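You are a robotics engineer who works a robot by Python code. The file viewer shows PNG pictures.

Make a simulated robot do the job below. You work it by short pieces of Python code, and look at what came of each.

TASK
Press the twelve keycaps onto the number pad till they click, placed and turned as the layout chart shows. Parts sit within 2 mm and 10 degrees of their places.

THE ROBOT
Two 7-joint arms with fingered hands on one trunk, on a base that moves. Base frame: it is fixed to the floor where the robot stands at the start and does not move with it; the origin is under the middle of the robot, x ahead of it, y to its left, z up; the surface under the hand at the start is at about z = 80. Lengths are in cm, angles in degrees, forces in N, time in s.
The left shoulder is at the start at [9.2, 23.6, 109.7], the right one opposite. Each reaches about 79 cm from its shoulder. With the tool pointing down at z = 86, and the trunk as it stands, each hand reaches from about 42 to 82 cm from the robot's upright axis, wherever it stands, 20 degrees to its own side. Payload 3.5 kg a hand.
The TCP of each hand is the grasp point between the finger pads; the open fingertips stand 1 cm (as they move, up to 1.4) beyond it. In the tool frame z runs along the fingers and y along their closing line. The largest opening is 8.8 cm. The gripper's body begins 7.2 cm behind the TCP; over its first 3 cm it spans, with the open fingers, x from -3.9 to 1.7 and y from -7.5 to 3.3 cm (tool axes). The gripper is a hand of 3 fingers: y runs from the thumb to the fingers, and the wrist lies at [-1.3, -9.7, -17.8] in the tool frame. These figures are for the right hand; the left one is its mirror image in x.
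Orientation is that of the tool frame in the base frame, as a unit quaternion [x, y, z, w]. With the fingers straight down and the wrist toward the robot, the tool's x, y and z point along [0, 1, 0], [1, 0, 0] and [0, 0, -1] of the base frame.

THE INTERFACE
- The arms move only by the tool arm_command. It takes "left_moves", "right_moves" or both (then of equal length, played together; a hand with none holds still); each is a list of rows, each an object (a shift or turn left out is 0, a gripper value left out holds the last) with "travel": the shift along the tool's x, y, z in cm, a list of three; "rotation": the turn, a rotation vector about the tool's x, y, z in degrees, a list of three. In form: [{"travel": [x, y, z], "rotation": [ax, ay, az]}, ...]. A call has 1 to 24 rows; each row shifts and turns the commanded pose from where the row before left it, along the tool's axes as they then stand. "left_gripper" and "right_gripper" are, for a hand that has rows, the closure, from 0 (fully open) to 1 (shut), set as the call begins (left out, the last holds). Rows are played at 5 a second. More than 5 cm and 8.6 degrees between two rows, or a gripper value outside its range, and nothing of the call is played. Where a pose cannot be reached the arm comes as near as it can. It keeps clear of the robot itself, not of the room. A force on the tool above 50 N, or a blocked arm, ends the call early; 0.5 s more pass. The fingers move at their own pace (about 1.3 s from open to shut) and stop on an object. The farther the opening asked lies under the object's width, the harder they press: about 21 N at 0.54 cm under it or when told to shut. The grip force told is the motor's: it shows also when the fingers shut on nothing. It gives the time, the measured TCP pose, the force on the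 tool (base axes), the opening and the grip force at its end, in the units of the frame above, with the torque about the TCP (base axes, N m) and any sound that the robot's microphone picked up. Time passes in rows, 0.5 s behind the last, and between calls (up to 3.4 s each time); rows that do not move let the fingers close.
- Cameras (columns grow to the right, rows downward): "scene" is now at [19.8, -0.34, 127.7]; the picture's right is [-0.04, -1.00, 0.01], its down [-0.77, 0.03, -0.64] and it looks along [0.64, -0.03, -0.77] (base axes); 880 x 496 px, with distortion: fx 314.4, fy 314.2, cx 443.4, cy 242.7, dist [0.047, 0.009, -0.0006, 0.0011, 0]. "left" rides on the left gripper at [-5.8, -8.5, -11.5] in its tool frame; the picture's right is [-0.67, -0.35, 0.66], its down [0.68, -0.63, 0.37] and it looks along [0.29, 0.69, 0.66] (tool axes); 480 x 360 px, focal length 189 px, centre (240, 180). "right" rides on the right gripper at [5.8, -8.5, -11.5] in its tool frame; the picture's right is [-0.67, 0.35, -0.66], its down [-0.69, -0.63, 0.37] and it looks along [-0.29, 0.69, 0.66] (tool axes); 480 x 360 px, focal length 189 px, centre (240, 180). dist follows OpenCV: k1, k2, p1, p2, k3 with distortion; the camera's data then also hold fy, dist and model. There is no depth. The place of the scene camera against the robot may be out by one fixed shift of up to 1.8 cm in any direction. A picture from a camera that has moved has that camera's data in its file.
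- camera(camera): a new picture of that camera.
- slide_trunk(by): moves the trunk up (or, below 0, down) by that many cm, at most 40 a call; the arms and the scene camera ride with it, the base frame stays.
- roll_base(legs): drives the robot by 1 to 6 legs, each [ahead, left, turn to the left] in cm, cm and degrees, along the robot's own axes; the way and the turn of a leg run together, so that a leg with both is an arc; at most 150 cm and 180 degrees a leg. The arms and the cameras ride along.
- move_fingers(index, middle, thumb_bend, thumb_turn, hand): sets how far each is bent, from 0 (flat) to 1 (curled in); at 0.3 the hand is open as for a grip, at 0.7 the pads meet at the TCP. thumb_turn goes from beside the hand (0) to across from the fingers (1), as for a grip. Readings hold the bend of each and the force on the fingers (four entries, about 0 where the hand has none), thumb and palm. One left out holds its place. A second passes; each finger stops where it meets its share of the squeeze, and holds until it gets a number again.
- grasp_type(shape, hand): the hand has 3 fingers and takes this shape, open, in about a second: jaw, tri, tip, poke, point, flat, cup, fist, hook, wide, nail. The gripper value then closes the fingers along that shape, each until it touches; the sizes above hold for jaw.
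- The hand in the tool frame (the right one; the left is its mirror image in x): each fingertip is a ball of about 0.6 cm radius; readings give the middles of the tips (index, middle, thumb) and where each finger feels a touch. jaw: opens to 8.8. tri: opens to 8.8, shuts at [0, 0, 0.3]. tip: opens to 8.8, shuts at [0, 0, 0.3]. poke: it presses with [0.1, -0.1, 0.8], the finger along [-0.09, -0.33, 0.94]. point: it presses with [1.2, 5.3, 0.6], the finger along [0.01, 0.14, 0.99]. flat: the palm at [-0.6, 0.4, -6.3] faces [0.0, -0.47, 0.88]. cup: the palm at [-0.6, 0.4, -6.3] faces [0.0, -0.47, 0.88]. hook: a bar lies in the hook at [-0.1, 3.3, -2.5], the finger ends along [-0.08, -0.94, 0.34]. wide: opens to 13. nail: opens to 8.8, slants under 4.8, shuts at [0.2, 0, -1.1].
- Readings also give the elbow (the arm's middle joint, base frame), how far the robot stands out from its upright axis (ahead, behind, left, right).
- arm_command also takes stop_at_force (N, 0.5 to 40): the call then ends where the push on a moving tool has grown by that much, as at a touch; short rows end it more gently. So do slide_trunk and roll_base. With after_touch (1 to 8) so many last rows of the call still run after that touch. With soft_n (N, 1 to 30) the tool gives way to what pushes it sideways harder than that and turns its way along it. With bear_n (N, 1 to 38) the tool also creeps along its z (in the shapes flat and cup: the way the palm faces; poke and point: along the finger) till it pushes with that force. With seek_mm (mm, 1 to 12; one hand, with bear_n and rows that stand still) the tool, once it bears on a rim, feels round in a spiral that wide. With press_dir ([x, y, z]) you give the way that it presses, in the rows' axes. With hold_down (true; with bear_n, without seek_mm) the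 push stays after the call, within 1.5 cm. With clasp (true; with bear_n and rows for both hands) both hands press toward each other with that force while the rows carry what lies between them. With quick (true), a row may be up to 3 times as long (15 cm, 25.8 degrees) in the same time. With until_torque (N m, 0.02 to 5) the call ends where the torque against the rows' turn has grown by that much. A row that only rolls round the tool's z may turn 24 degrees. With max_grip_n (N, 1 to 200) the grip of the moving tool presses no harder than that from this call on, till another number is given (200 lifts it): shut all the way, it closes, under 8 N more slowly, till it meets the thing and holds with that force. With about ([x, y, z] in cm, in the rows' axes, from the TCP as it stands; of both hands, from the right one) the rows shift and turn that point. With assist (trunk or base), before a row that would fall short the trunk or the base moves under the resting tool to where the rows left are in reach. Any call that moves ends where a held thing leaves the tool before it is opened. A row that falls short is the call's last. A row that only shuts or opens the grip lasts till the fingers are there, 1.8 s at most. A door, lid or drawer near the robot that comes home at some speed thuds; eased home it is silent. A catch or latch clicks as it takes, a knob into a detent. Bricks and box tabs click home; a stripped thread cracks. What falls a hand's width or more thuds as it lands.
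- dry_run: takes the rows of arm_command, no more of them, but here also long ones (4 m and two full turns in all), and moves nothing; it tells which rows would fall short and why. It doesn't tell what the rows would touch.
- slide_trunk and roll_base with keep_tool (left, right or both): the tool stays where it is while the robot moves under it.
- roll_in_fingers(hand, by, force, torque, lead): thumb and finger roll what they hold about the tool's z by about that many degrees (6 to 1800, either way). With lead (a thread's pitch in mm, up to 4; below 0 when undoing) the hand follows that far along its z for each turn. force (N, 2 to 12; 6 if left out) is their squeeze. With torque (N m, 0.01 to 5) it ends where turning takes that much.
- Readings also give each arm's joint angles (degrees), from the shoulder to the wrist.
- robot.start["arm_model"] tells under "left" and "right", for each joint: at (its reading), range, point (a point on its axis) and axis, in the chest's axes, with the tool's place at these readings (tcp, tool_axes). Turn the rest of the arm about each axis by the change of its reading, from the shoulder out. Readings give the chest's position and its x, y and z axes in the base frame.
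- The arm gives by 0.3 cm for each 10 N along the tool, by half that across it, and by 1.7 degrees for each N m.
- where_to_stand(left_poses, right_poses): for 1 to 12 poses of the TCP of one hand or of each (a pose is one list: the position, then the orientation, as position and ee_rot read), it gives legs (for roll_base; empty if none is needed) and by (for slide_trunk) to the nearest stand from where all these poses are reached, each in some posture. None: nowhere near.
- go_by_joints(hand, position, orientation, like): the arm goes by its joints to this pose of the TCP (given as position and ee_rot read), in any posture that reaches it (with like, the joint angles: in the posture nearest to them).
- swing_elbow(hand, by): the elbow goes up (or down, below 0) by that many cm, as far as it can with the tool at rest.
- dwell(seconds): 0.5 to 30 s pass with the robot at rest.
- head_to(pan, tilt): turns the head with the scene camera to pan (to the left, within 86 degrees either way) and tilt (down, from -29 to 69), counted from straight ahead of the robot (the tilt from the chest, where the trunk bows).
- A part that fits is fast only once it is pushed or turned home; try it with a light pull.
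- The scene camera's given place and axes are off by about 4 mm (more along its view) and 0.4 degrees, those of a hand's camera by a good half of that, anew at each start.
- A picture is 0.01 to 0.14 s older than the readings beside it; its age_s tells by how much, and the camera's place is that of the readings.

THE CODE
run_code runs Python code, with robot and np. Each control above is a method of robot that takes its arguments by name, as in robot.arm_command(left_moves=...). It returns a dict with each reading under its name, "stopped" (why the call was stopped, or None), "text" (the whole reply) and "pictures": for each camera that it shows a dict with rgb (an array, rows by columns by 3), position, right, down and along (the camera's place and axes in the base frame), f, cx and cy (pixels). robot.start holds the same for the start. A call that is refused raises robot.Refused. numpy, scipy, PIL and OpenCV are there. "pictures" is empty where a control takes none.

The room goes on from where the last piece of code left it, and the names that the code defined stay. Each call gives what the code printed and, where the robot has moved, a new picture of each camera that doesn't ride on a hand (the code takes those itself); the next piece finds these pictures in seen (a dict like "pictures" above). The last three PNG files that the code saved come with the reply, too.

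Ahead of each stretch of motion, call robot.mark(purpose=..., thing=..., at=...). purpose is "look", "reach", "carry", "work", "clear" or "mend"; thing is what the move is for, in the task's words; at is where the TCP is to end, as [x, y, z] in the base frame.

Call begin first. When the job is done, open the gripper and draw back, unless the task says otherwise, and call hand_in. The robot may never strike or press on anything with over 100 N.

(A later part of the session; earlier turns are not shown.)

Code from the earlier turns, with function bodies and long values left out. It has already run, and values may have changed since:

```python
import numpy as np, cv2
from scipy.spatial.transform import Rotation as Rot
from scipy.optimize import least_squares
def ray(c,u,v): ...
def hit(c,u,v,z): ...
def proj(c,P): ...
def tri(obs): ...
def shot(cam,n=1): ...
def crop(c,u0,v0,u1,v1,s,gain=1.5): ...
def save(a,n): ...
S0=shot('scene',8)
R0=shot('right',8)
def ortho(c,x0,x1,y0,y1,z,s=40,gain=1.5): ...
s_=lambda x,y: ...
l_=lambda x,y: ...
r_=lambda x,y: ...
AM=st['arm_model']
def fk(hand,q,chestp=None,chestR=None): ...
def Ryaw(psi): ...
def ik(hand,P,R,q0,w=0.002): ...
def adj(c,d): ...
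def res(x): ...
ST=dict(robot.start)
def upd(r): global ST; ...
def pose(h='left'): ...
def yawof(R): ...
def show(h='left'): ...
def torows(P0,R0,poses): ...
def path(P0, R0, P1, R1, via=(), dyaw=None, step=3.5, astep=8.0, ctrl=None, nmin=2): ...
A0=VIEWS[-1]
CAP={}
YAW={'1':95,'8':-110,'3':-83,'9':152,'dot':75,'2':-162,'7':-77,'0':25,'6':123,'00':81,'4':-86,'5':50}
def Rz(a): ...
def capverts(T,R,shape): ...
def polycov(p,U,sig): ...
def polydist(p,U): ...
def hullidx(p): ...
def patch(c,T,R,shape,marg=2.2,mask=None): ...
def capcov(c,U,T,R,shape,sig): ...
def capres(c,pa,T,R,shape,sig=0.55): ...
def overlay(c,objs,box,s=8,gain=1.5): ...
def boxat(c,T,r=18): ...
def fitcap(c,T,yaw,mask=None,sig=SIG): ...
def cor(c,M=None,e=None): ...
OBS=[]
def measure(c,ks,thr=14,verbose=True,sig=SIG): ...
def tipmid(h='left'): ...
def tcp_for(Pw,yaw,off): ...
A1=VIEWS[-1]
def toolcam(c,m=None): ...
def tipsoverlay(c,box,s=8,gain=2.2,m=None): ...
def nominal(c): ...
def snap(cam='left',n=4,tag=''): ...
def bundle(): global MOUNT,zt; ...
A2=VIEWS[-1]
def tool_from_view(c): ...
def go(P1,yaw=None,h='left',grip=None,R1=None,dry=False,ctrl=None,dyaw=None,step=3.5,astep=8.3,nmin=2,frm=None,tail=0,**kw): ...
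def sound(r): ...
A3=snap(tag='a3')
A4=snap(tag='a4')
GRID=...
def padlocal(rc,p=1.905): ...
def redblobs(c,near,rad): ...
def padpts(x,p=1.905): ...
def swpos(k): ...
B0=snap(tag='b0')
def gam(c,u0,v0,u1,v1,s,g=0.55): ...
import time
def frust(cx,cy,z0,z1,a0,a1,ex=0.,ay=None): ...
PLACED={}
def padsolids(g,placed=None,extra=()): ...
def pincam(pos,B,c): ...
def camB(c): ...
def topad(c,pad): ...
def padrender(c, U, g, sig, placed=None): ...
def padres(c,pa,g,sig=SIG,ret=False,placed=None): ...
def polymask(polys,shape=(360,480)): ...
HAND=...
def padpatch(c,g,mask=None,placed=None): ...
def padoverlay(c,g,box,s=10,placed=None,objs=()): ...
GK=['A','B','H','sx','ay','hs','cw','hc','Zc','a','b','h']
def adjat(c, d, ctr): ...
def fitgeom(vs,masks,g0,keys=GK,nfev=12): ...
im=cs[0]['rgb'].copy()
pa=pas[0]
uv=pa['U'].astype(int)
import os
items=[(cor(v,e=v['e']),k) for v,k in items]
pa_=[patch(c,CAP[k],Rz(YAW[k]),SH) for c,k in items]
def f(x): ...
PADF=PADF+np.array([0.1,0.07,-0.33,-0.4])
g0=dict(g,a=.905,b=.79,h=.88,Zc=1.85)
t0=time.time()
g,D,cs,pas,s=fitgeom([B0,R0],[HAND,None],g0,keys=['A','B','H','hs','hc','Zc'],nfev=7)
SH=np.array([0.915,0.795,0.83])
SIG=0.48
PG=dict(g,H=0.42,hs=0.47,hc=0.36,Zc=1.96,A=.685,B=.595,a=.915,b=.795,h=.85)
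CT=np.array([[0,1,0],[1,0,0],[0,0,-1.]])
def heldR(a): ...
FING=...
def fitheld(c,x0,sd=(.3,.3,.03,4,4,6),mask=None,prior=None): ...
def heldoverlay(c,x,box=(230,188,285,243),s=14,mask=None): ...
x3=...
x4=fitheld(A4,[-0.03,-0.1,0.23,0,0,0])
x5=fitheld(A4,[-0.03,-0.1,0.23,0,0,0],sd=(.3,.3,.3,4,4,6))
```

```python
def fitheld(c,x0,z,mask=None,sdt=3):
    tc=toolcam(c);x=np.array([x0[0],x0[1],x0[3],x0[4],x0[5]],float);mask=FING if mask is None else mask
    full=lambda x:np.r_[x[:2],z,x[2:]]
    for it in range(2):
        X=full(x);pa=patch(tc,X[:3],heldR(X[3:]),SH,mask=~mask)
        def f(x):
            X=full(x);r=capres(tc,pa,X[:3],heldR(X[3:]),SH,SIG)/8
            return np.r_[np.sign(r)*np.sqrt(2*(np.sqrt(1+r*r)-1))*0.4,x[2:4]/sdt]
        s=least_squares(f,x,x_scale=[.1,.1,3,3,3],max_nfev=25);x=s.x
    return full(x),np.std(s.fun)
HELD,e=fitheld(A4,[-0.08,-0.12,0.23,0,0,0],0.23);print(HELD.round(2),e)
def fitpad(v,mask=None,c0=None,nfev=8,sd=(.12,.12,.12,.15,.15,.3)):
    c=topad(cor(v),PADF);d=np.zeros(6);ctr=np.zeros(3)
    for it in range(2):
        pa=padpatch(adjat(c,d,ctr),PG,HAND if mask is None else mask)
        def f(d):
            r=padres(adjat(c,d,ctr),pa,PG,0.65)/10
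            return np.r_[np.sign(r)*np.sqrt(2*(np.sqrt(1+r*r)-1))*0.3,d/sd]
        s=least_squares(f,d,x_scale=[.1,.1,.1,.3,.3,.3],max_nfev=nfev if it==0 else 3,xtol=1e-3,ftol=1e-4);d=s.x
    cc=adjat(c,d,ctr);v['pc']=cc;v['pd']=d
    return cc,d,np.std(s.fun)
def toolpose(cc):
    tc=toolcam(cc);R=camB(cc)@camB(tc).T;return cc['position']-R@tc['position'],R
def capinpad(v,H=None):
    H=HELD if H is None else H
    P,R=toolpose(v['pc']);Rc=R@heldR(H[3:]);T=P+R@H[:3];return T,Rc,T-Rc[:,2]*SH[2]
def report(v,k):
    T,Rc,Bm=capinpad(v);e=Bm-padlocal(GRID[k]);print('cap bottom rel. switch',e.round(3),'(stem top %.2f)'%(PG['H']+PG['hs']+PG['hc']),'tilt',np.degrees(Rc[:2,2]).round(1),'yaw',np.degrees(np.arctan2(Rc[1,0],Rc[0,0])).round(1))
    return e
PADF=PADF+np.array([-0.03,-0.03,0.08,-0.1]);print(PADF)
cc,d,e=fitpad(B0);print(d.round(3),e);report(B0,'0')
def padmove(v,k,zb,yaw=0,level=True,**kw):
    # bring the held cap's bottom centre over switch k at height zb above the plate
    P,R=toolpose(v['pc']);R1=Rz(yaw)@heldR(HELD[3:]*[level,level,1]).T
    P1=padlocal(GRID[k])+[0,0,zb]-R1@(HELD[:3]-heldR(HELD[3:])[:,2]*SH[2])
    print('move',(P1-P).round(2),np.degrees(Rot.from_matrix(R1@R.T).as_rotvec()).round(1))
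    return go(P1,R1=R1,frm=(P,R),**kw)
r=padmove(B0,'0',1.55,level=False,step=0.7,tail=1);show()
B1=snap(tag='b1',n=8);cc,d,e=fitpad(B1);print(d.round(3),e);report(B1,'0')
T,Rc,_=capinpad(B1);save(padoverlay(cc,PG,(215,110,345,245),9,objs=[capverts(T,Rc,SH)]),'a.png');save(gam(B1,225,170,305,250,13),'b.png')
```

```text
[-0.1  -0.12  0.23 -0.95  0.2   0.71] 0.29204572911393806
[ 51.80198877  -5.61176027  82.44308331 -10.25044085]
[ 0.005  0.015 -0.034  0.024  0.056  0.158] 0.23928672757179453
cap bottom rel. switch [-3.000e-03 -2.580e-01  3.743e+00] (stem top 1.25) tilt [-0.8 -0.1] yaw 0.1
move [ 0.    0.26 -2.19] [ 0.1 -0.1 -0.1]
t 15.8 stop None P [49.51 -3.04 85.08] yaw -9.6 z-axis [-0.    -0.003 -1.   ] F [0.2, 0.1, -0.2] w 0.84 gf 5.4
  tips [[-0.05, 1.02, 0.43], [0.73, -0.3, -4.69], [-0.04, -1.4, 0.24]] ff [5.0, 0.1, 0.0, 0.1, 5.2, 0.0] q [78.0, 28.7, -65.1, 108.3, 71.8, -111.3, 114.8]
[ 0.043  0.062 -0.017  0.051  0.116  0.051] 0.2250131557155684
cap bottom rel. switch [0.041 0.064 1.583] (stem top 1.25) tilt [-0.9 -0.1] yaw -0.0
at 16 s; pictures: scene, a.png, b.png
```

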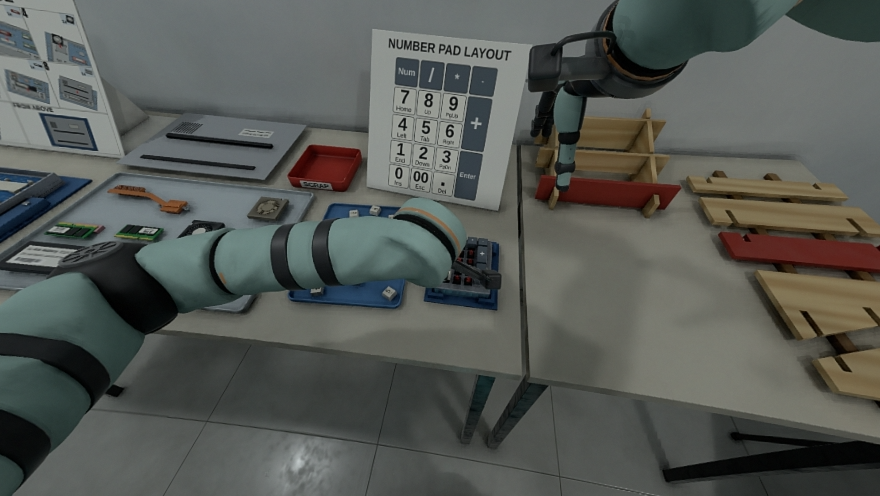

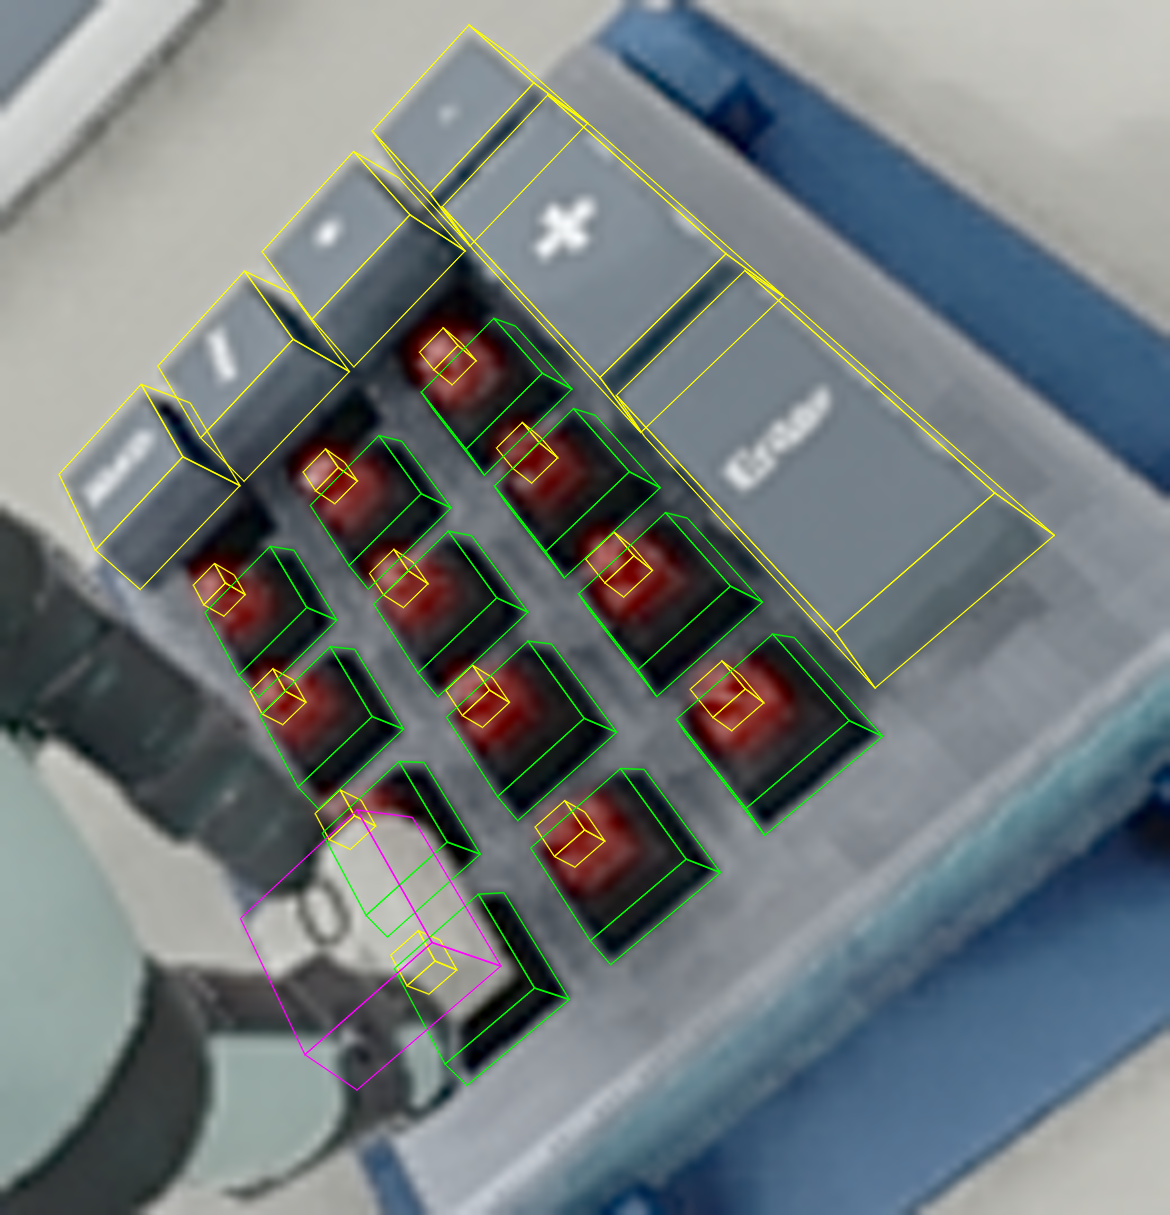

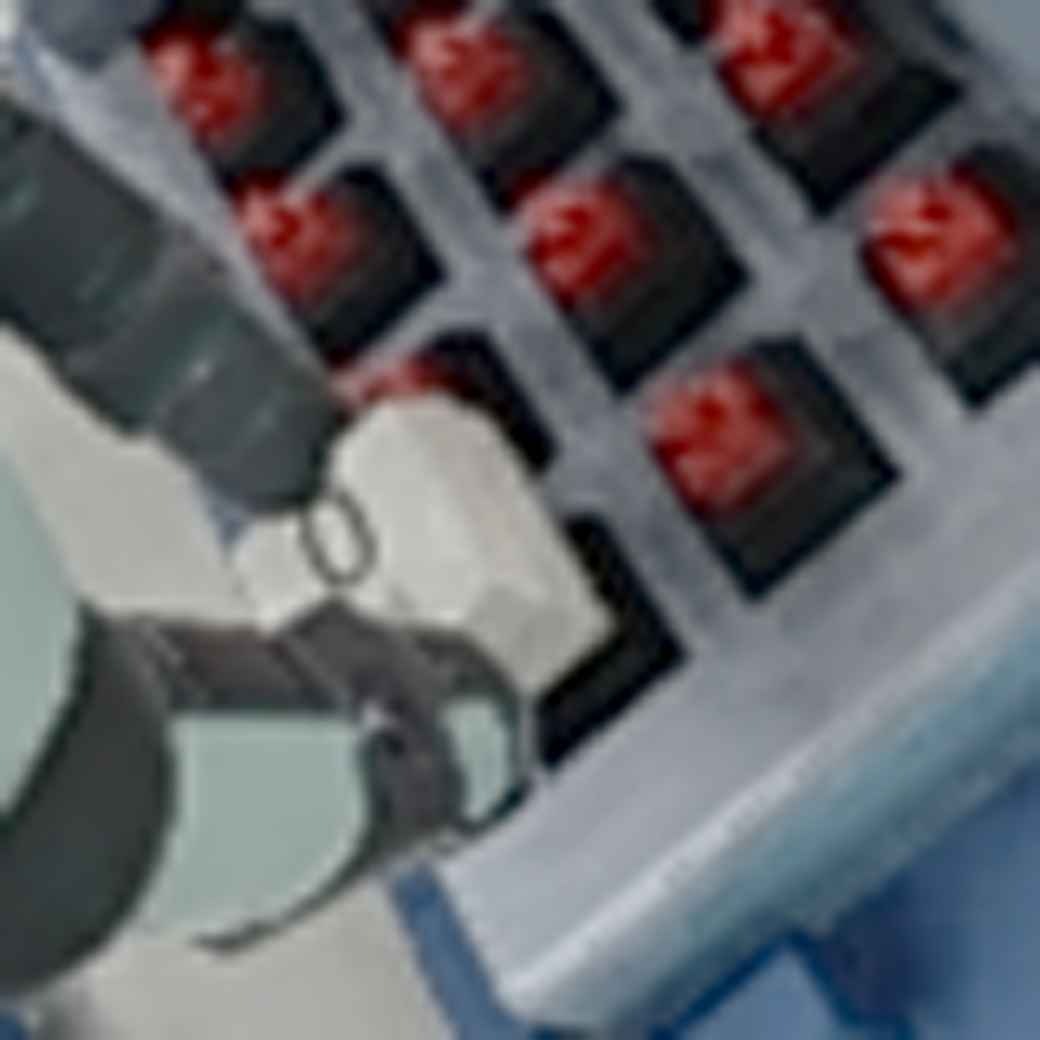

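```python
def relrows(v,d,n,first=None):
    # d: shift in the pad frame
    P,R=toolpose(v['pc']);rows=[]
    if first is not None:rows.append({'travel':[float(a) for a in R.T@np.array(first)]})
    return rows+[{'travel':[float(a) for a in R.T@np.array(d)/n]}]*n
def brief(r):
    print('t',r['t'],'stop',r['stopped'],'P',r['left_position'],'F',r['left_ft_force'],'mean',r.get('left_mean force'),'w',r['left_grip_width'],'ff',r['left_finger forces'],'touch',r.get('left_touch'),'tips',r['left_fingertips'][0::2],sound(r))
robot.mark(purpose='work',thing='keycap 0',at=[49.47,-3.1,84.2])
r=upd(robot.arm_command(left_moves=relrows(B1,[0,0,-0.7],7,first=[-0.04,-0.06,-0.1])+[{'travel':[0,0,0]}]*2,stop_at_force=2.5));brief(r)
print(r['text'].split('right_position')[0])
B2=snap(tag='b2',n=8);cc,d,e=fitpad(B2);print(d.round(3),e);report(B2,'0')
T,Rc,_=capinpad(B2);save(padoverlay(cc,PG,(215,110,345,245),9,objs=[capverts(T,Rc,SH)]),'a.png');save(np.hstack([gam(v,225,170,305,250,10) for v in (B1,B2)]),'b.png')
```

```text
t 17.7 stop stopped in row 7 (left hand): the force on the tool changed by as much as was asked; the commanded pose now lies on the row's line, as far along as the tool got P [49.33, -3.21, 84.69] F [0.0, -1.0, 1.7] mean None w 0.83 ff [5.6, 0.0, 0.0, 0.1, 5.5, 0.0] touch [[-0.02, 0.54, 0.52], None, [0.02, -1.04, 0.35]] tips [[-0.05, 1.02, 0.43], [-0.04, -1.4, 0.24]] ['heard: snap']
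t: 17.7
left_position: [49.33, -3.21, 84.69]
left_ee_rot: [0.764, 0.646, -0.001, 0.001]
left_ft_force: [0.0, -1.0, 1.7]
left_torque: [0.02, -0.03, -0.01]
left_grip_width: 0.83
left_grip_force: 4.5
left_shape: tip
left_bend: [0.64, 0.99, 0.64, 1.0]
left_finger forces: [5.6, 0.0, 0.0, 0.1, 5.5, 0.0]
left_fingertips: [[-0.05, 1.02, 0.43], [0.73, -0.3, -4.69], [-0.04, -1.4, 0.24]]
left_touch: [[-0.02, 0.54, 0.52], -, [0.02, -1.04, 0.35]]
left_joint angles: [77.6, 28.5, -65.3, 108.1, 71.0, -110.9, 114.6]
left_elbow: [37.21, 28.22, 99.71]

[ 0.067  0.052 -0.004  0.102  0.12   0.071] 0.21404523799412428
cap bottom rel. switch [ 0.025 -0.031  1.157] (stem top 1.25) tilt [-0.8 -0.1] yaw 0.0
at 18 s; pictures: scene, a.png, b.png
```

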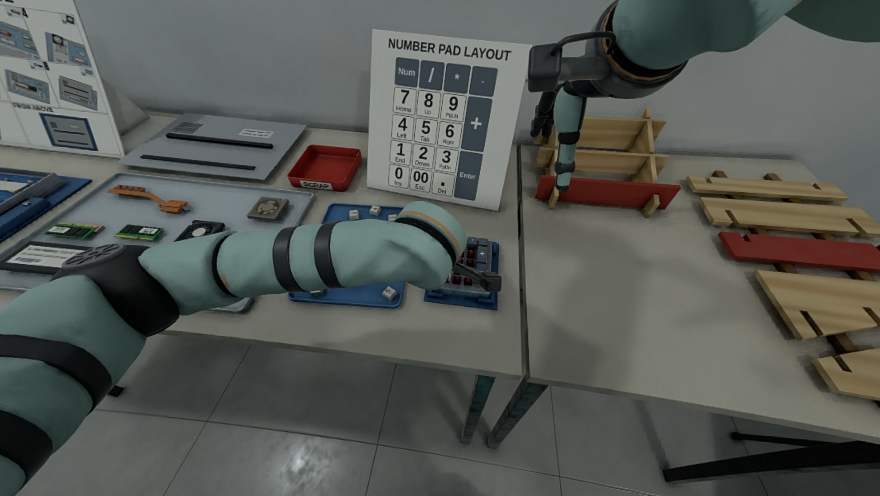

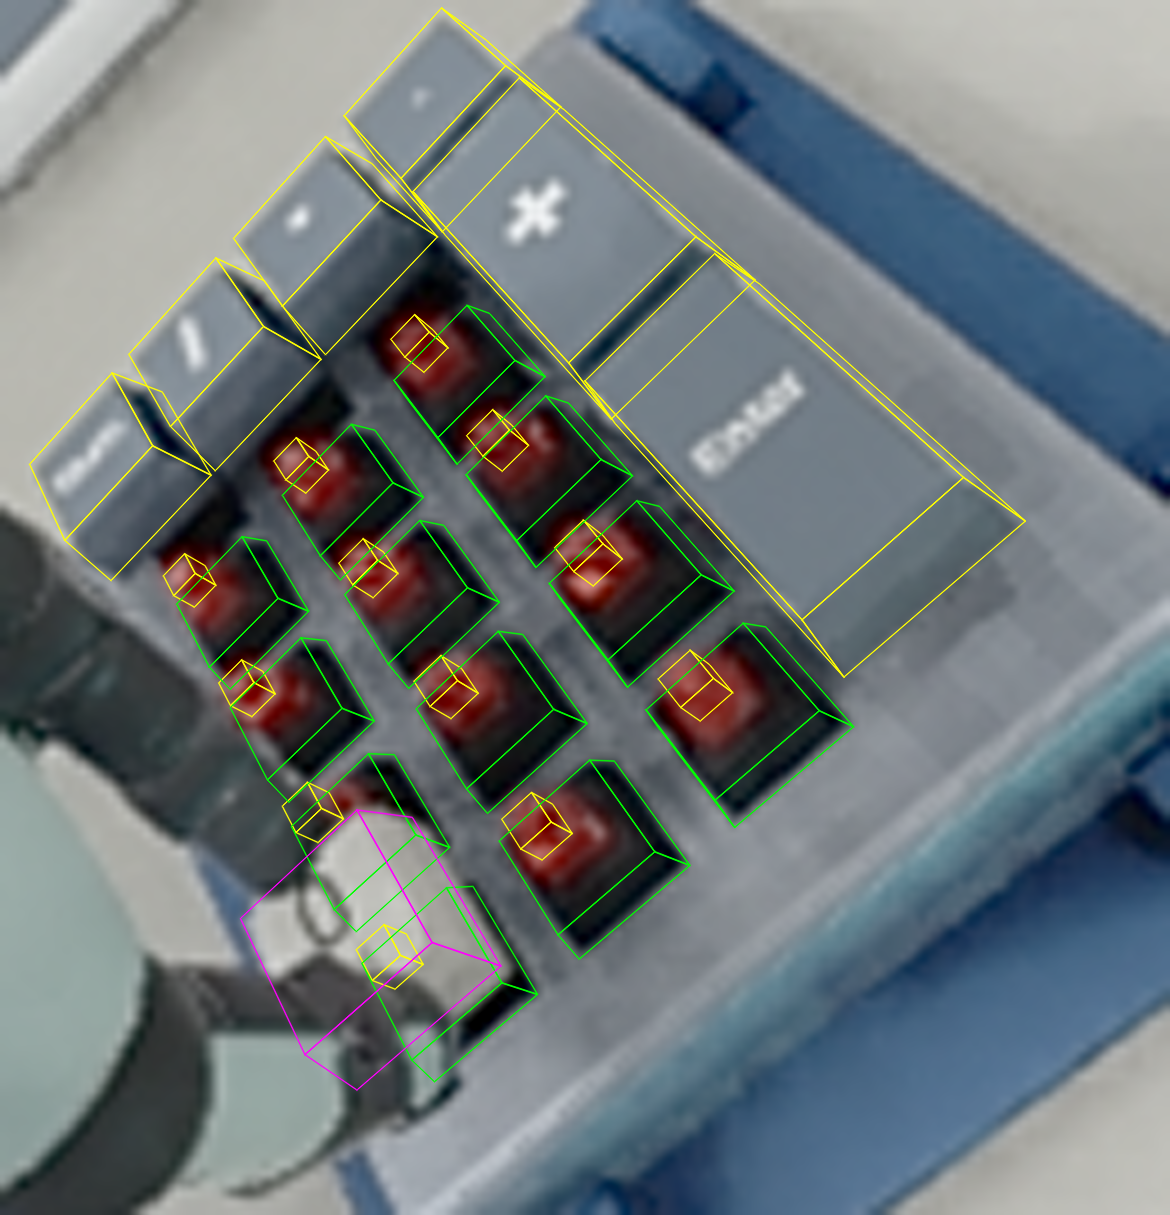

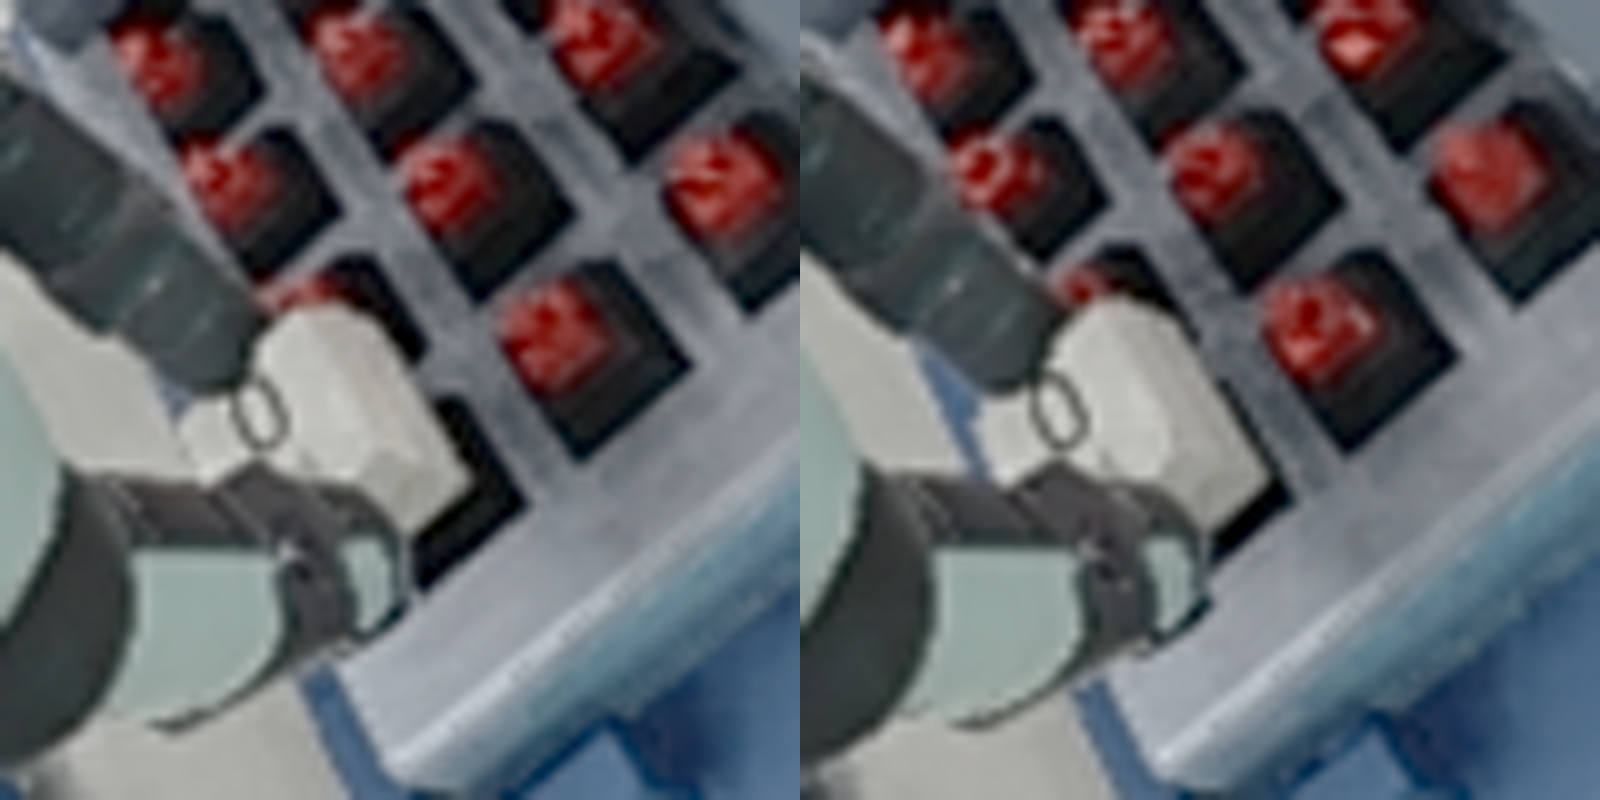

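```python
Z0={'travel':[0,0,0]}
r=upd(robot.arm_command(left_moves=[{'travel':[0,0,0.08]}]*2+[Z0]*3));brief(r)
B3=snap(tag='b3',n=8);cc,d,e=fitpad(B3);print(d.round(3),e);report(B3,'0')
save(np.hstack([gam(v,225,170,305,250,10) for v in (B2,B3)]),'b.png')
```

```text
t 18.7 stop None P [49.33, -3.2, 84.64] F [-0.3, -0.5, 4.5] mean [0.0, -0.46, 3.39] w 0.83 ff [6.1, 0.0, 0.1, 0.1, 6.2, 0.0] touch [[-0.01, 0.71, 0.54], None, [-0.03, -1.02, 0.42]] tips [[-0.05, 1.02, 0.43], [-0.04, -1.4, 0.24]] []
[ 0.076  0.055 -0.001  0.094  0.066  0.049] 0.22594838499589076
cap bottom rel. switch [ 0.033 -0.013  1.108] (stem top 1.25) tilt [-0.9 -0.1] yaw 0.0
at 19 s; pictures: scene, b.png
```

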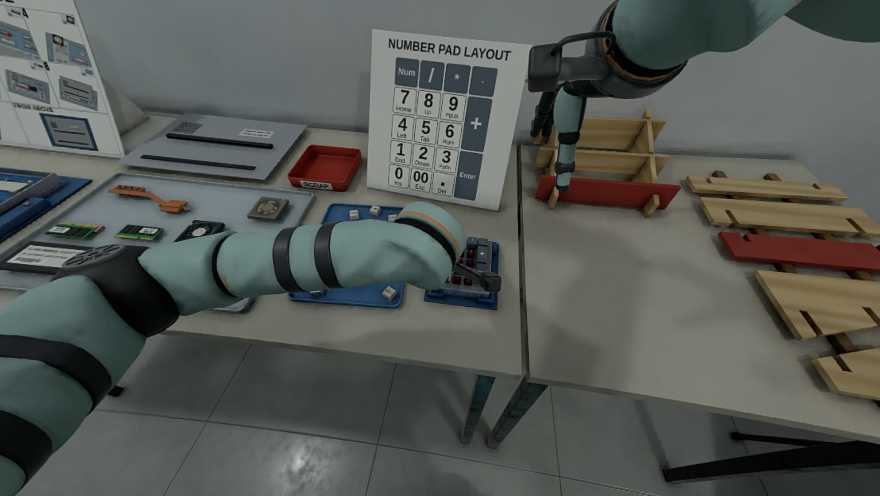

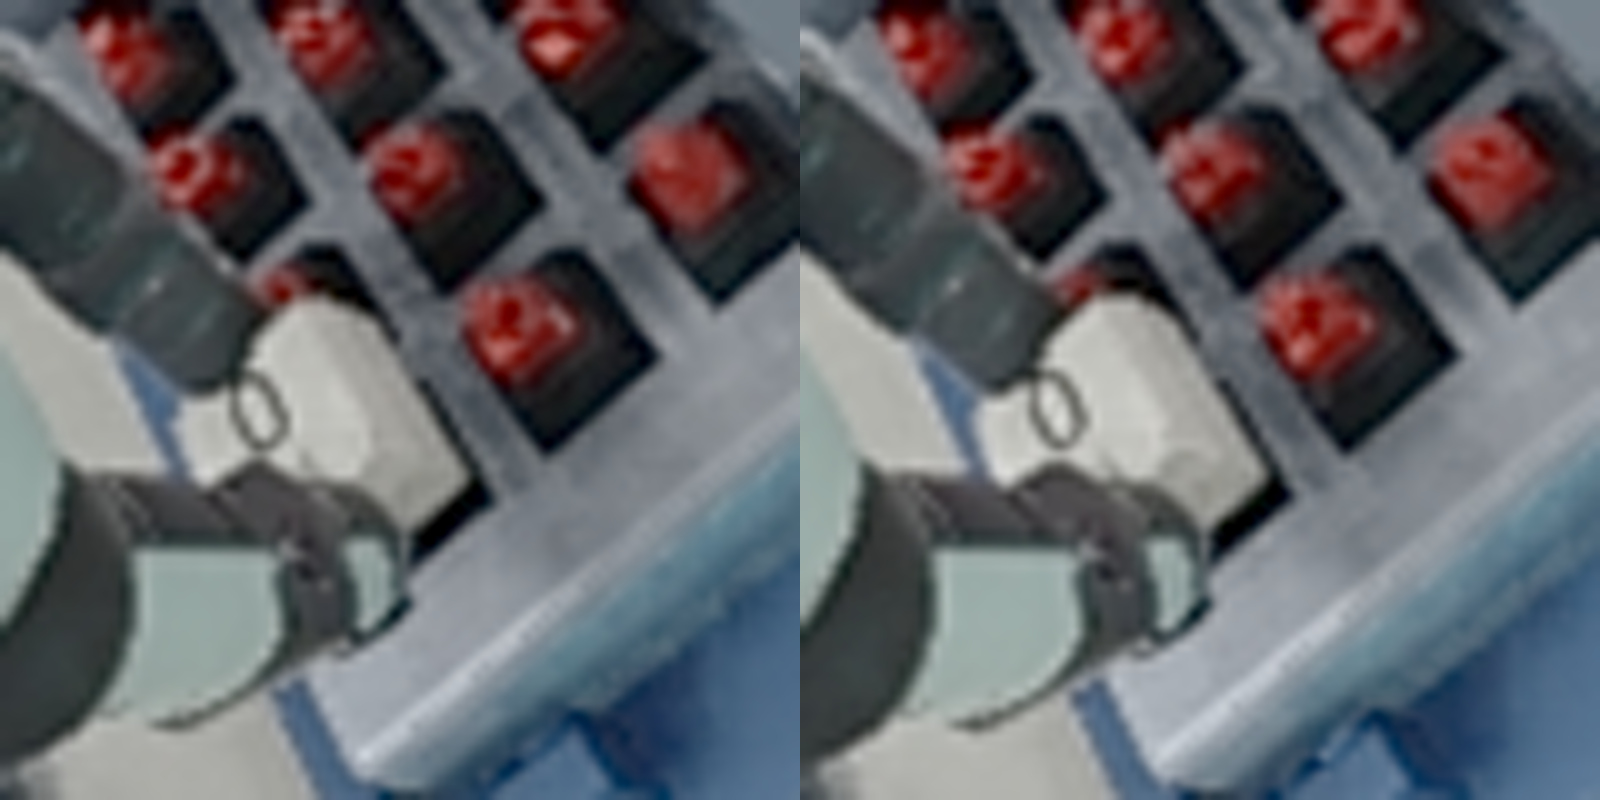

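```python
r=upd(robot.arm_command(left_moves=[{'travel':[0,0,-0.12]}]*3+[Z0]*3));brief(r)
B4=snap(tag='b4',n=8);cc,d,e=fitpad(B4);print(d.round(3),e);report(B4,'0')
save(np.hstack([gam(v,225,170,305,250,10) for v in (B3,B4)]),'b.png')
```

```text
t 20.0 stop None P [49.51, -3.13, 84.91] F [-0.9, -0.8, -1.4] mean [-1.1, -0.09, -1.62] w 0.78 ff [4.0, 0.0, 0.0, 0.1, 4.4, 0.0] touch [[0.01, 0.44, 0.48], None, [0.02, -0.91, 0.42]] tips [[0.01, 0.91, 0.39], [-0.04, -1.4, 0.24]] []
[ 0.043  0.079 -0.02   0.056  0.094  0.281] 0.21487264042955062
cap bottom rel. switch [0.081 0.007 1.333] (stem top 1.25) tilt [-0.9 -0. ] yaw 0.2
at 20 s; pictures: scene, b.png
```

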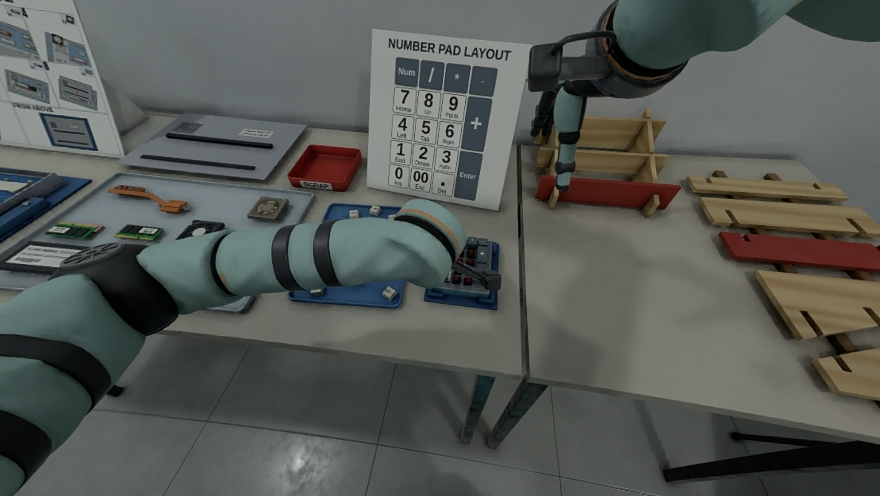

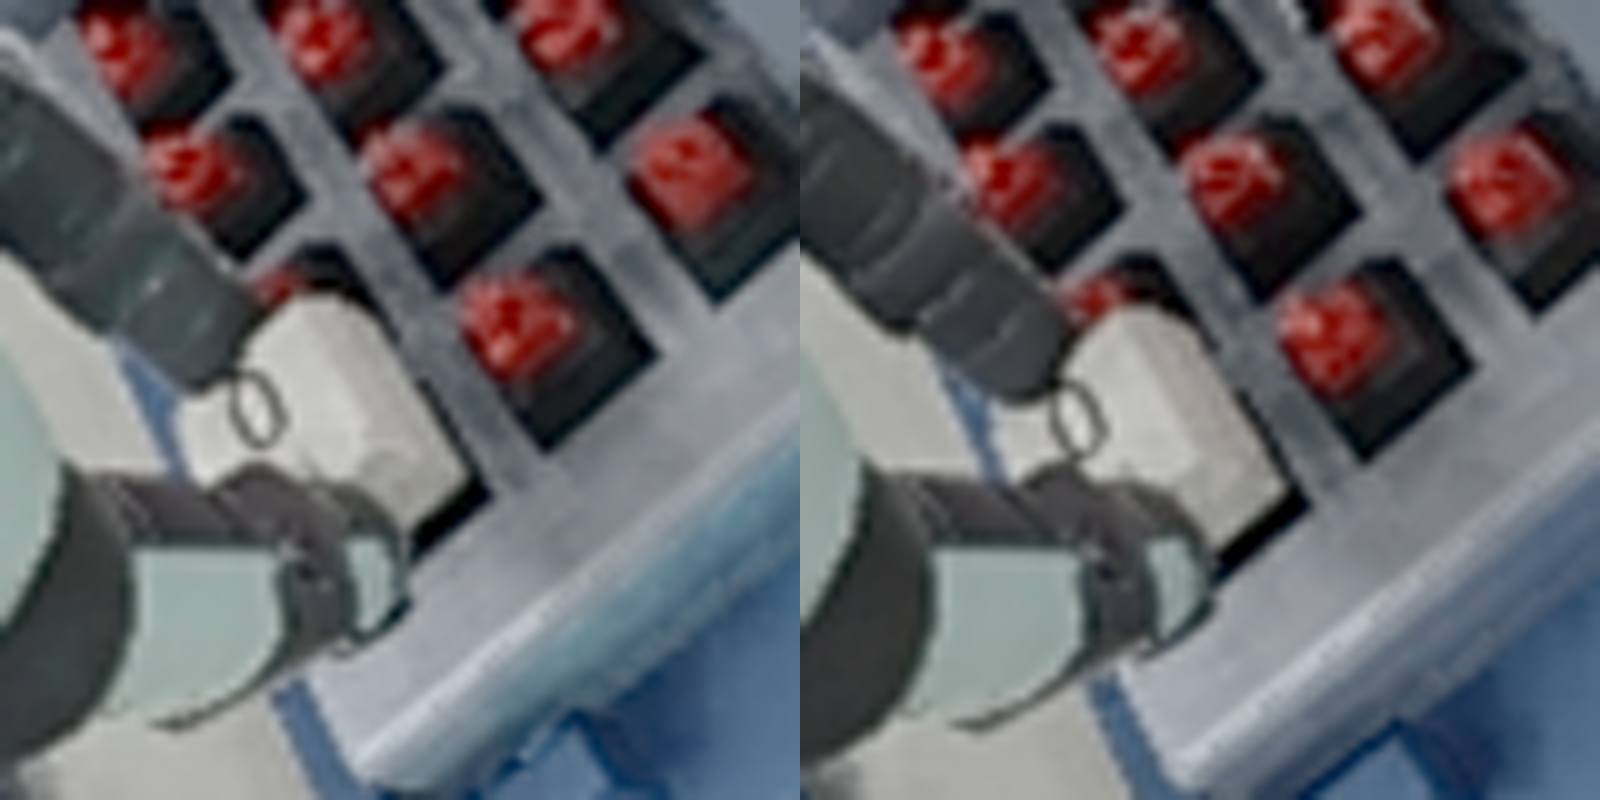

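```python
print([l for l in ST['text'].split('\n') if 'allow' in l])
PLACED['0']=1
def swpos(k):return PADF[:3]+Rz(PADF[3])@padlocal(GRID[k])
def dry(seq,h='left',verbose=True):
    P0,R0=pose(h);y0=yawof(R0);poses=[];Pp=P0;n=max(1,24//len(seq))
    for P,y in seq:
        for i in range(1,n+1):poses.append((Pp+(np.array(P)-Pp)*i/n,Ryaw(y0+(y-y0)*i/n)))
        Pp=np.array(P);y0=y
    t=robot.dry_run(**{h+'_moves':torows(P0,R0,poses)})['text'].split('\nleft fingertips')[0]
    if verbose:print([(np.round(P,0).tolist(),round(y)) for P,y in seq],n,'->',t)
    return t
up=np.array([0,0,2.5])
for k,y in (('2',80),('8',80),('00',-190),('6',-190),('9',-100),('dot',-100)):dry([(swpos(k)+up,y)])
for k,y in (('2',-163),('9',63),('8',-110.6),('00',80),('dot',73),('5',53),('4',-85),('3',-82.5),('6',31.6)):dry([(CAP[k]+[0,0,.4],y)])
```

```text
["left joints allow a turn about the tool's z of: [170.0, -40.0]"]
[([51.0, -5.0, 85.0], 80)] 24 -> left hand would fall short: row 18, 19, 20, 21, 22, 23, 24 (row 18: the arm would meet the other arm; short by 0.2 cm and 4.0 degrees; another posture of the arm reaches the last pose; with assist the robot looks for a place from which the rows are in reach)
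[([55.0, -6.0, 85.0], 80)] 24 -> left hand would fall short: row 17, 18, 19, 20, 21, 22, 23, 24 (row 17: the arm would meet the other arm; short by 0.2 cm and 4.0 degrees; no clear posture reaches the last pose from here; it does with the base 0.0 cm ahead and -10.0 to the left; it does with the tool turned by [-12.0, -9.0, 0.0] degrees about the base axes; with assist the robot looks for a place from which the rows are in reach)
[([49.0, -5.0, 85.0], -190)] 24 -> every row is in reach
[([52.0, -8.0, 85.0], -190)] 24 -> left hand would fall short: row 21, 22, 23, 24 (row 21: the arm is stretched; short by 0.3 cm and 7.0 degrees; the last pose is in reach with the trunk moved by -10.0 cm; with assist the robot looks for a place from which the rows are in reach)
[([54.0, -8.0, 85.0], -100)] 24 -> every row is in reach
[([49.0, -7.0, 85.0], -100)] 24 -> every row is in reach
[([57.0, 6.0, 82.0], -163)] 24 -> left hand would fall short: row 24 (row 24: the arm is stretched; short by 0.4 cm and 5.0 degrees; the last pose is in reach with the trunk moved by -10.0 cm; with assist the robot looks for a place from which the rows are in reach)
[([63.0, 16.0, 82.0], 63)] 24 -> every row is in reach
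[([68.0, 11.0, 82.0], -111)] 24 -> left hand would fall short: row 21, 22, 23, 24 (row 21: the arm is stretched; short by 0.5 cm and 2.0 degrees; the last pose is in reach with the trunk moved by -10.0 cm; with assist the robot looks for a place from which the rows are in reach)
[([51.0, 12.0, 82.0], 80)] 24 -> every row is in reach
[([60.0, 11.0, 82.0], 73)] 24 -> every row is in reach
[([48.0, 6.0, 82.0], 53)] 24 -> every row is in reach
[([49.0, 19.0, 82.0], -85)] 24 -> every row is in reach
[([67.0, 15.0, 82.0], -82)] 24 -> every row is in reach
[([55.0, 14.0, 82.0], 32)] 24 -> every row is in reach
at 20 s; pictures: scene
```

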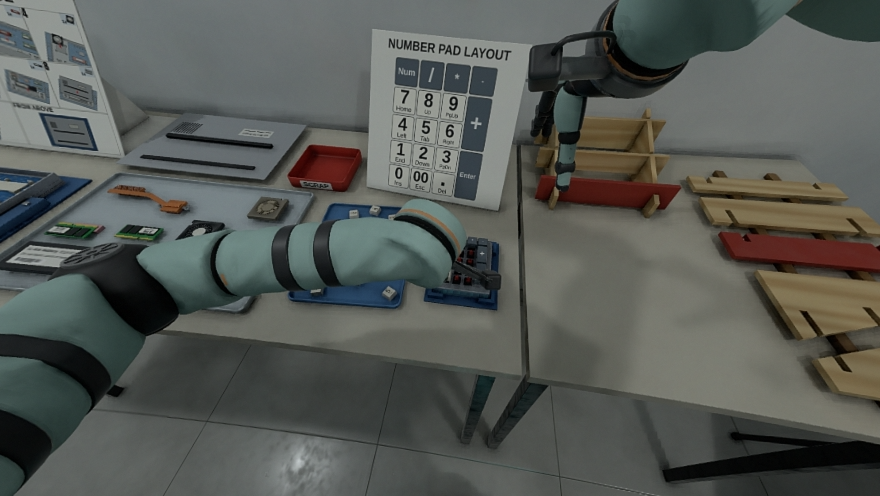

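```python
rg=np.array(AM['left']['range'])
def bestik(P,yaw,n=14,seed=0):
    rs=np.random.RandomState(seed);best=(-99,None);R=Ryaw(yaw);mid=rg.mean(1);half=(rg[:,1]-rg[:,0])/2
    q0=np.array(ST['left_joint angles'])
    def f(q,w):
        p,r,_=fk('left',q);m=half-np.abs(q-mid)
        return np.r_[p-P,Rot.from_matrix(r@R.T).as_rotvec()*20,w*np.exp(-m/12)]
    # follow the heading from the present posture
    q=q0.copy()
    for y in np.linspace(-10,yaw,8):
        R=Ryaw(y);q=least_squares(f,np.clip(q,rg[:,0]+.1,rg[:,1]-.1),bounds=(rg[:,0],rg[:,1]),args=(0.3,),max_nfev=25).x
    e=np.linalg.norm(f(q,0)[:6]);m=(half-np.abs(q-mid));el=fk('left',q)[2][3]
    return e,m.min(),int(m.argmin())+1,q,el
req=[('pad2',swpos('2')+up,80),('pad8',swpos('8')+up,80),('pad6',swpos('6')+up,-190),('paddot',swpos('dot')+up,-190),('00',CAP['00'],80),('dot',CAP['dot'],73),('9',CAP['9'],63),('8',CAP['8'],-110),('2',CAP['2'],-163),('3',CAP['3'],-82),('4',CAP['4'],-85),('pad0',swpos('0')+up,-10)]
for sh in ([0,0,0],[0,-10,0],[5,-12,0]):
    print(sh)
    for n,P,y in req:
        e,m,j,q,el=bestik(P-np.array(sh)+[-.45,0,.3],y);print('  ',n,y,'err %.2f margin %.0f j%d'%(e,m,j),q.round(0),'elbow',el.round(0))
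```

```text
[0, 0, 0]
   pad2 80 err 0.60 margin 0 j5 [ 132.   -7. -136.   58.  164.  -95.  172.] elbow [ 32.   5. 118.]
   pad8 80 err 0.88 margin 0 j4 [ 105.  -23.   36.    2.   -4. -132.  169.] elbow [ 32.   3. 109.]
   pad6 -190 err 2.50 margin 9 j4 [ 101.   -8.  -60.   11.  152. -147.  -89.] elbow [ 35.   7. 107.]
   paddot -190 err 0.05 margin 5 j6 [  99.   -9.  -55.   15.  157. -159.  -75.] elbow [ 35.   7. 106.]
   00 80 err 0.03 margin 0 j2 [  45.  -23.    1.   91.    6. -158.  140.] elbow [23. 10. 86.]
   dot 73 err 0.00 margin 13 j2 [  61.  -10.   -1.   67.   18. -148.  140.] elbow [30. 13. 91.]
   9 63 err 0.00 margin 26 j6 [  62.    4.  -10.   68.   29. -138.  129.] elbow [33. 20. 91.]
   8 -110 err 3.36 margin 9 j4 [  90.   19.  -54.   11.  136. -100.  -73.] elbow [ 39.  22. 105.]
   2 -163 err 0.71 margin 10 j4 [  92.    8.  -52.   12.  144. -142.  -84.] elbow [ 38.  16. 105.]
   3 -82 err 0.00 margin 30 j4 [ 78.  27. -34.  32. 115. -93. -46.] elbow [ 38.  28. 101.]
   4 -85 err 0.00 margin 43 j4 [  41.   45.  -19.  101.  114. -102.  -15.] elbow [25. 42. 92.]
   pad0 -10 err 0.00 margin 36 j4 [  84.   31.  -72.  108.   73. -105.  117.] elbow [ 38.  28. 103.]
[0, -10, 0]
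   pad2 80 err 0.02 margin 3 j7 [ 138.    5. -142.   81.  155.  -78.  169.] elbow [ 33.   9. 124.]
   pad8 80 err 0.01 margin 4 j7 [ 131.    5. -139.   69.  153.  -87.  168.] elbow [ 35.  10. 121.]
   pad6 -190 err 0.74 margin 0 j5 [  92.   13.  -65.   41.  164. -155.  -74.] elbow [ 39.  18. 105.]
   paddot -190 err 0.49 margin 0 j5 [  91.   22.  -71.   61.  164. -142.  -73.] elbow [ 39.  23. 105.]
   00 80 err 0.01 margin 8 j2 [  42.  -15.    8.  102.    3. -151.  122.] elbow [23. 14. 84.]
   dot 73 err 0.00 margin 19 j2 [  55.   -4.    5.   79.   13. -142.  123.] elbow [30. 18. 88.]
   9 63 err 0.00 margin 29 j6 [  56.   15.   -8.   75.   34. -135.  120.] elbow [32. 27. 90.]
   8 -110 err 3.47 margin 9 j4 [  87.   27.  -47.   11.  134. -108.  -77.] elbow [ 39.  26. 105.]
   2 -163 err 0.01 margin 9 j5 [  84.   24.  -54.   30.  155. -151.  -76.] elbow [ 39.  25. 103.]
   3 -82 err 0.09 margin 12 j4 [  83.   32.  -38.   14.  126. -100.  -61.] elbow [ 38.  30. 104.]
   4 -85 err 0.00 margin 40 j5 [  36.   54.  -11.   94.  124. -106.  -27.] elbow [22. 46. 93.]
   pad0 -10 err 0.00 margin 24 j4 [  55.   34.  -42.  120.   69. -121.   98.] elbow [31. 35. 92.]
[5, -12, 0]
   pad2 80 err 0.02 margin 3 j3 [ 146.    3. -144.   97.  155.  -66.  169.] elbow [ 30.   8. 127.]
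   pad8 80 err 0.02 margin 3 j7 [ 140.    5. -143.   87.  153.  -74.  169.] elbow [ 33.   9. 125.]
   pad6 -190 err 0.34 margin 0 j5 [  91.   26.  -73.   68.  164. -138.  -74.] elbow [ 39.  25. 106.]
   paddot -190 err 0.03 margin 1 j5 [  91.   31.  -76.   80.  163. -130.  -74.] elbow [ 39.  27. 107.]
   00 80 err 0.01 margin 7 j2 [  33.  -16.    5.  114.    2. -152.  116.] elbow [19. 14. 83.]
   dot 73 err 0.00 margin 15 j2 [  46.   -8.    7.   95.    9. -145.  117.] elbow [26. 17. 85.]
   9 63 err 0.00 margin 21 j6 [  46.   11.   -1.   91.   31. -143.  116.] elbow [28. 26. 86.]
   8 -110 err 0.20 margin 11 j4 [  84.   29.  -38.   13.  132. -120.  -71.] elbow [ 39.  28. 104.]
   2 -163 err 0.01 margin 6 j5 [  77.   40.  -59.   62.  158. -139.  -70.] elbow [ 36.  34. 102.]
   3 -82 err 0.00 margin 40 j5 [  64.   46.  -30.   54.  124. -100.  -42.] elbow [33. 39. 99.]
   4 -85 err 0.00 margin 36 j5 [ 27.  68. -15. 104. 128. -90. -34.] elbow [17. 51. 98.]
   pad0 -10 err 0.00 margin 12 j4 [  46.   33.  -37.  132.   72. -133.  103.] elbow [27. 35. 88.]
at 20 s; pictures: none, as the robot has not moved
```

```python
OBS[:]=[o for o in OBS if o[1]!='0'];CAP0=CAP.pop('0')
for v in (B0,B1):measure(v,['5','00','6','dot','7'])
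bundle()
for k in CAP:print(k,CAP[k].round(2),round(YAW[k],1))
cc=cor(B0,e=B0['e'])
t=[]
for c in (cc,cor(S0,e=S0['e']),cor(R0,e=R0['e'])):
    im=ortho(c,43,53,1,11,81.2,60,1.6).copy()
    for sg in (1,-1):
        p=CAP['5']+sg*1.75*np.array([np.cos(np.radians(-37)),np.sin(np.radians(-37)),0]);cv2.circle(im,(int((11-p[1])*60),int((53-p[0])*60)),36,(255,255,0),1)
    t.append(im)
save(np.hstack(t),'a.png')
```

```text
5 [ 0.09  0.09 -1.8 ] 9.7 True | 00 [ 0.14  0.04 -0.23] 9.1 True | 6 [ 0.16  0.03 -0.23] 8.0 True | dot [0.16 0.01 0.07] 7.8 True | 7 [ 0.19  0.05 -0.3 ] 12.2 True | 
5 [ 0.01 -0.04 -0.79] 8.7 True | 00 [ 0.04 -0.08  0.02] 7.6 True | 6 [ 0.03 -0.1  -0.57] 8.3 True | dot [ 0.02 -0.09  0.01] 8.3 True | 7 [ 0.03 -0.12  0.03] 13.6 True | 
mount {'left': array([ 0.03, -0.26, -0.06,  0.14,  0.19,  0.02]), 'right': array([-0.05, -0.04,  0.09,  0.15, -0.06, -0.05]), 'scene': array([-0.05, -0.96, -0.27,  0.12, -0.4 ,  0.04])} zt 81.44 +- 0.10 rms 0.49 sd [0.05 0.07 0.08 0.08 0.08 0.1 ]
view errs [[ 0.02 -0.   -0.02 -0.01 -0.02  0.03]
 [-0.03 -0.   -0.06  0.03 -0.02 -0.06]
 [-0.02  0.04  0.1   0.02 -0.02 -0.03]
 [-0.02 -0.02 -0.03 -0.02  0.02  0.12]
 [-0.    0.03  0.02  0.03 -0.    0.03]]
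1 [65.32  6.84 81.44] 96.0
8 [68.03 10.7  81.44] -111.0
3 [66.9  14.92 81.44] -82.2
9 [63.46 16.04 81.44] 152.7
dot [59.88 11.29 81.44] 72.6
2 [57.13  6.38 81.44] -162.7
7 [60.21 19.27 81.44] -78.1
6 [55.09 13.81 81.44] 121.6
00 [50.83 12.3  81.44] 79.7
4 [49.02 18.53 81.44] -85.3
5 [47.84  6.32 81.44] 51.9
at 20 s; pictures: a.png
```

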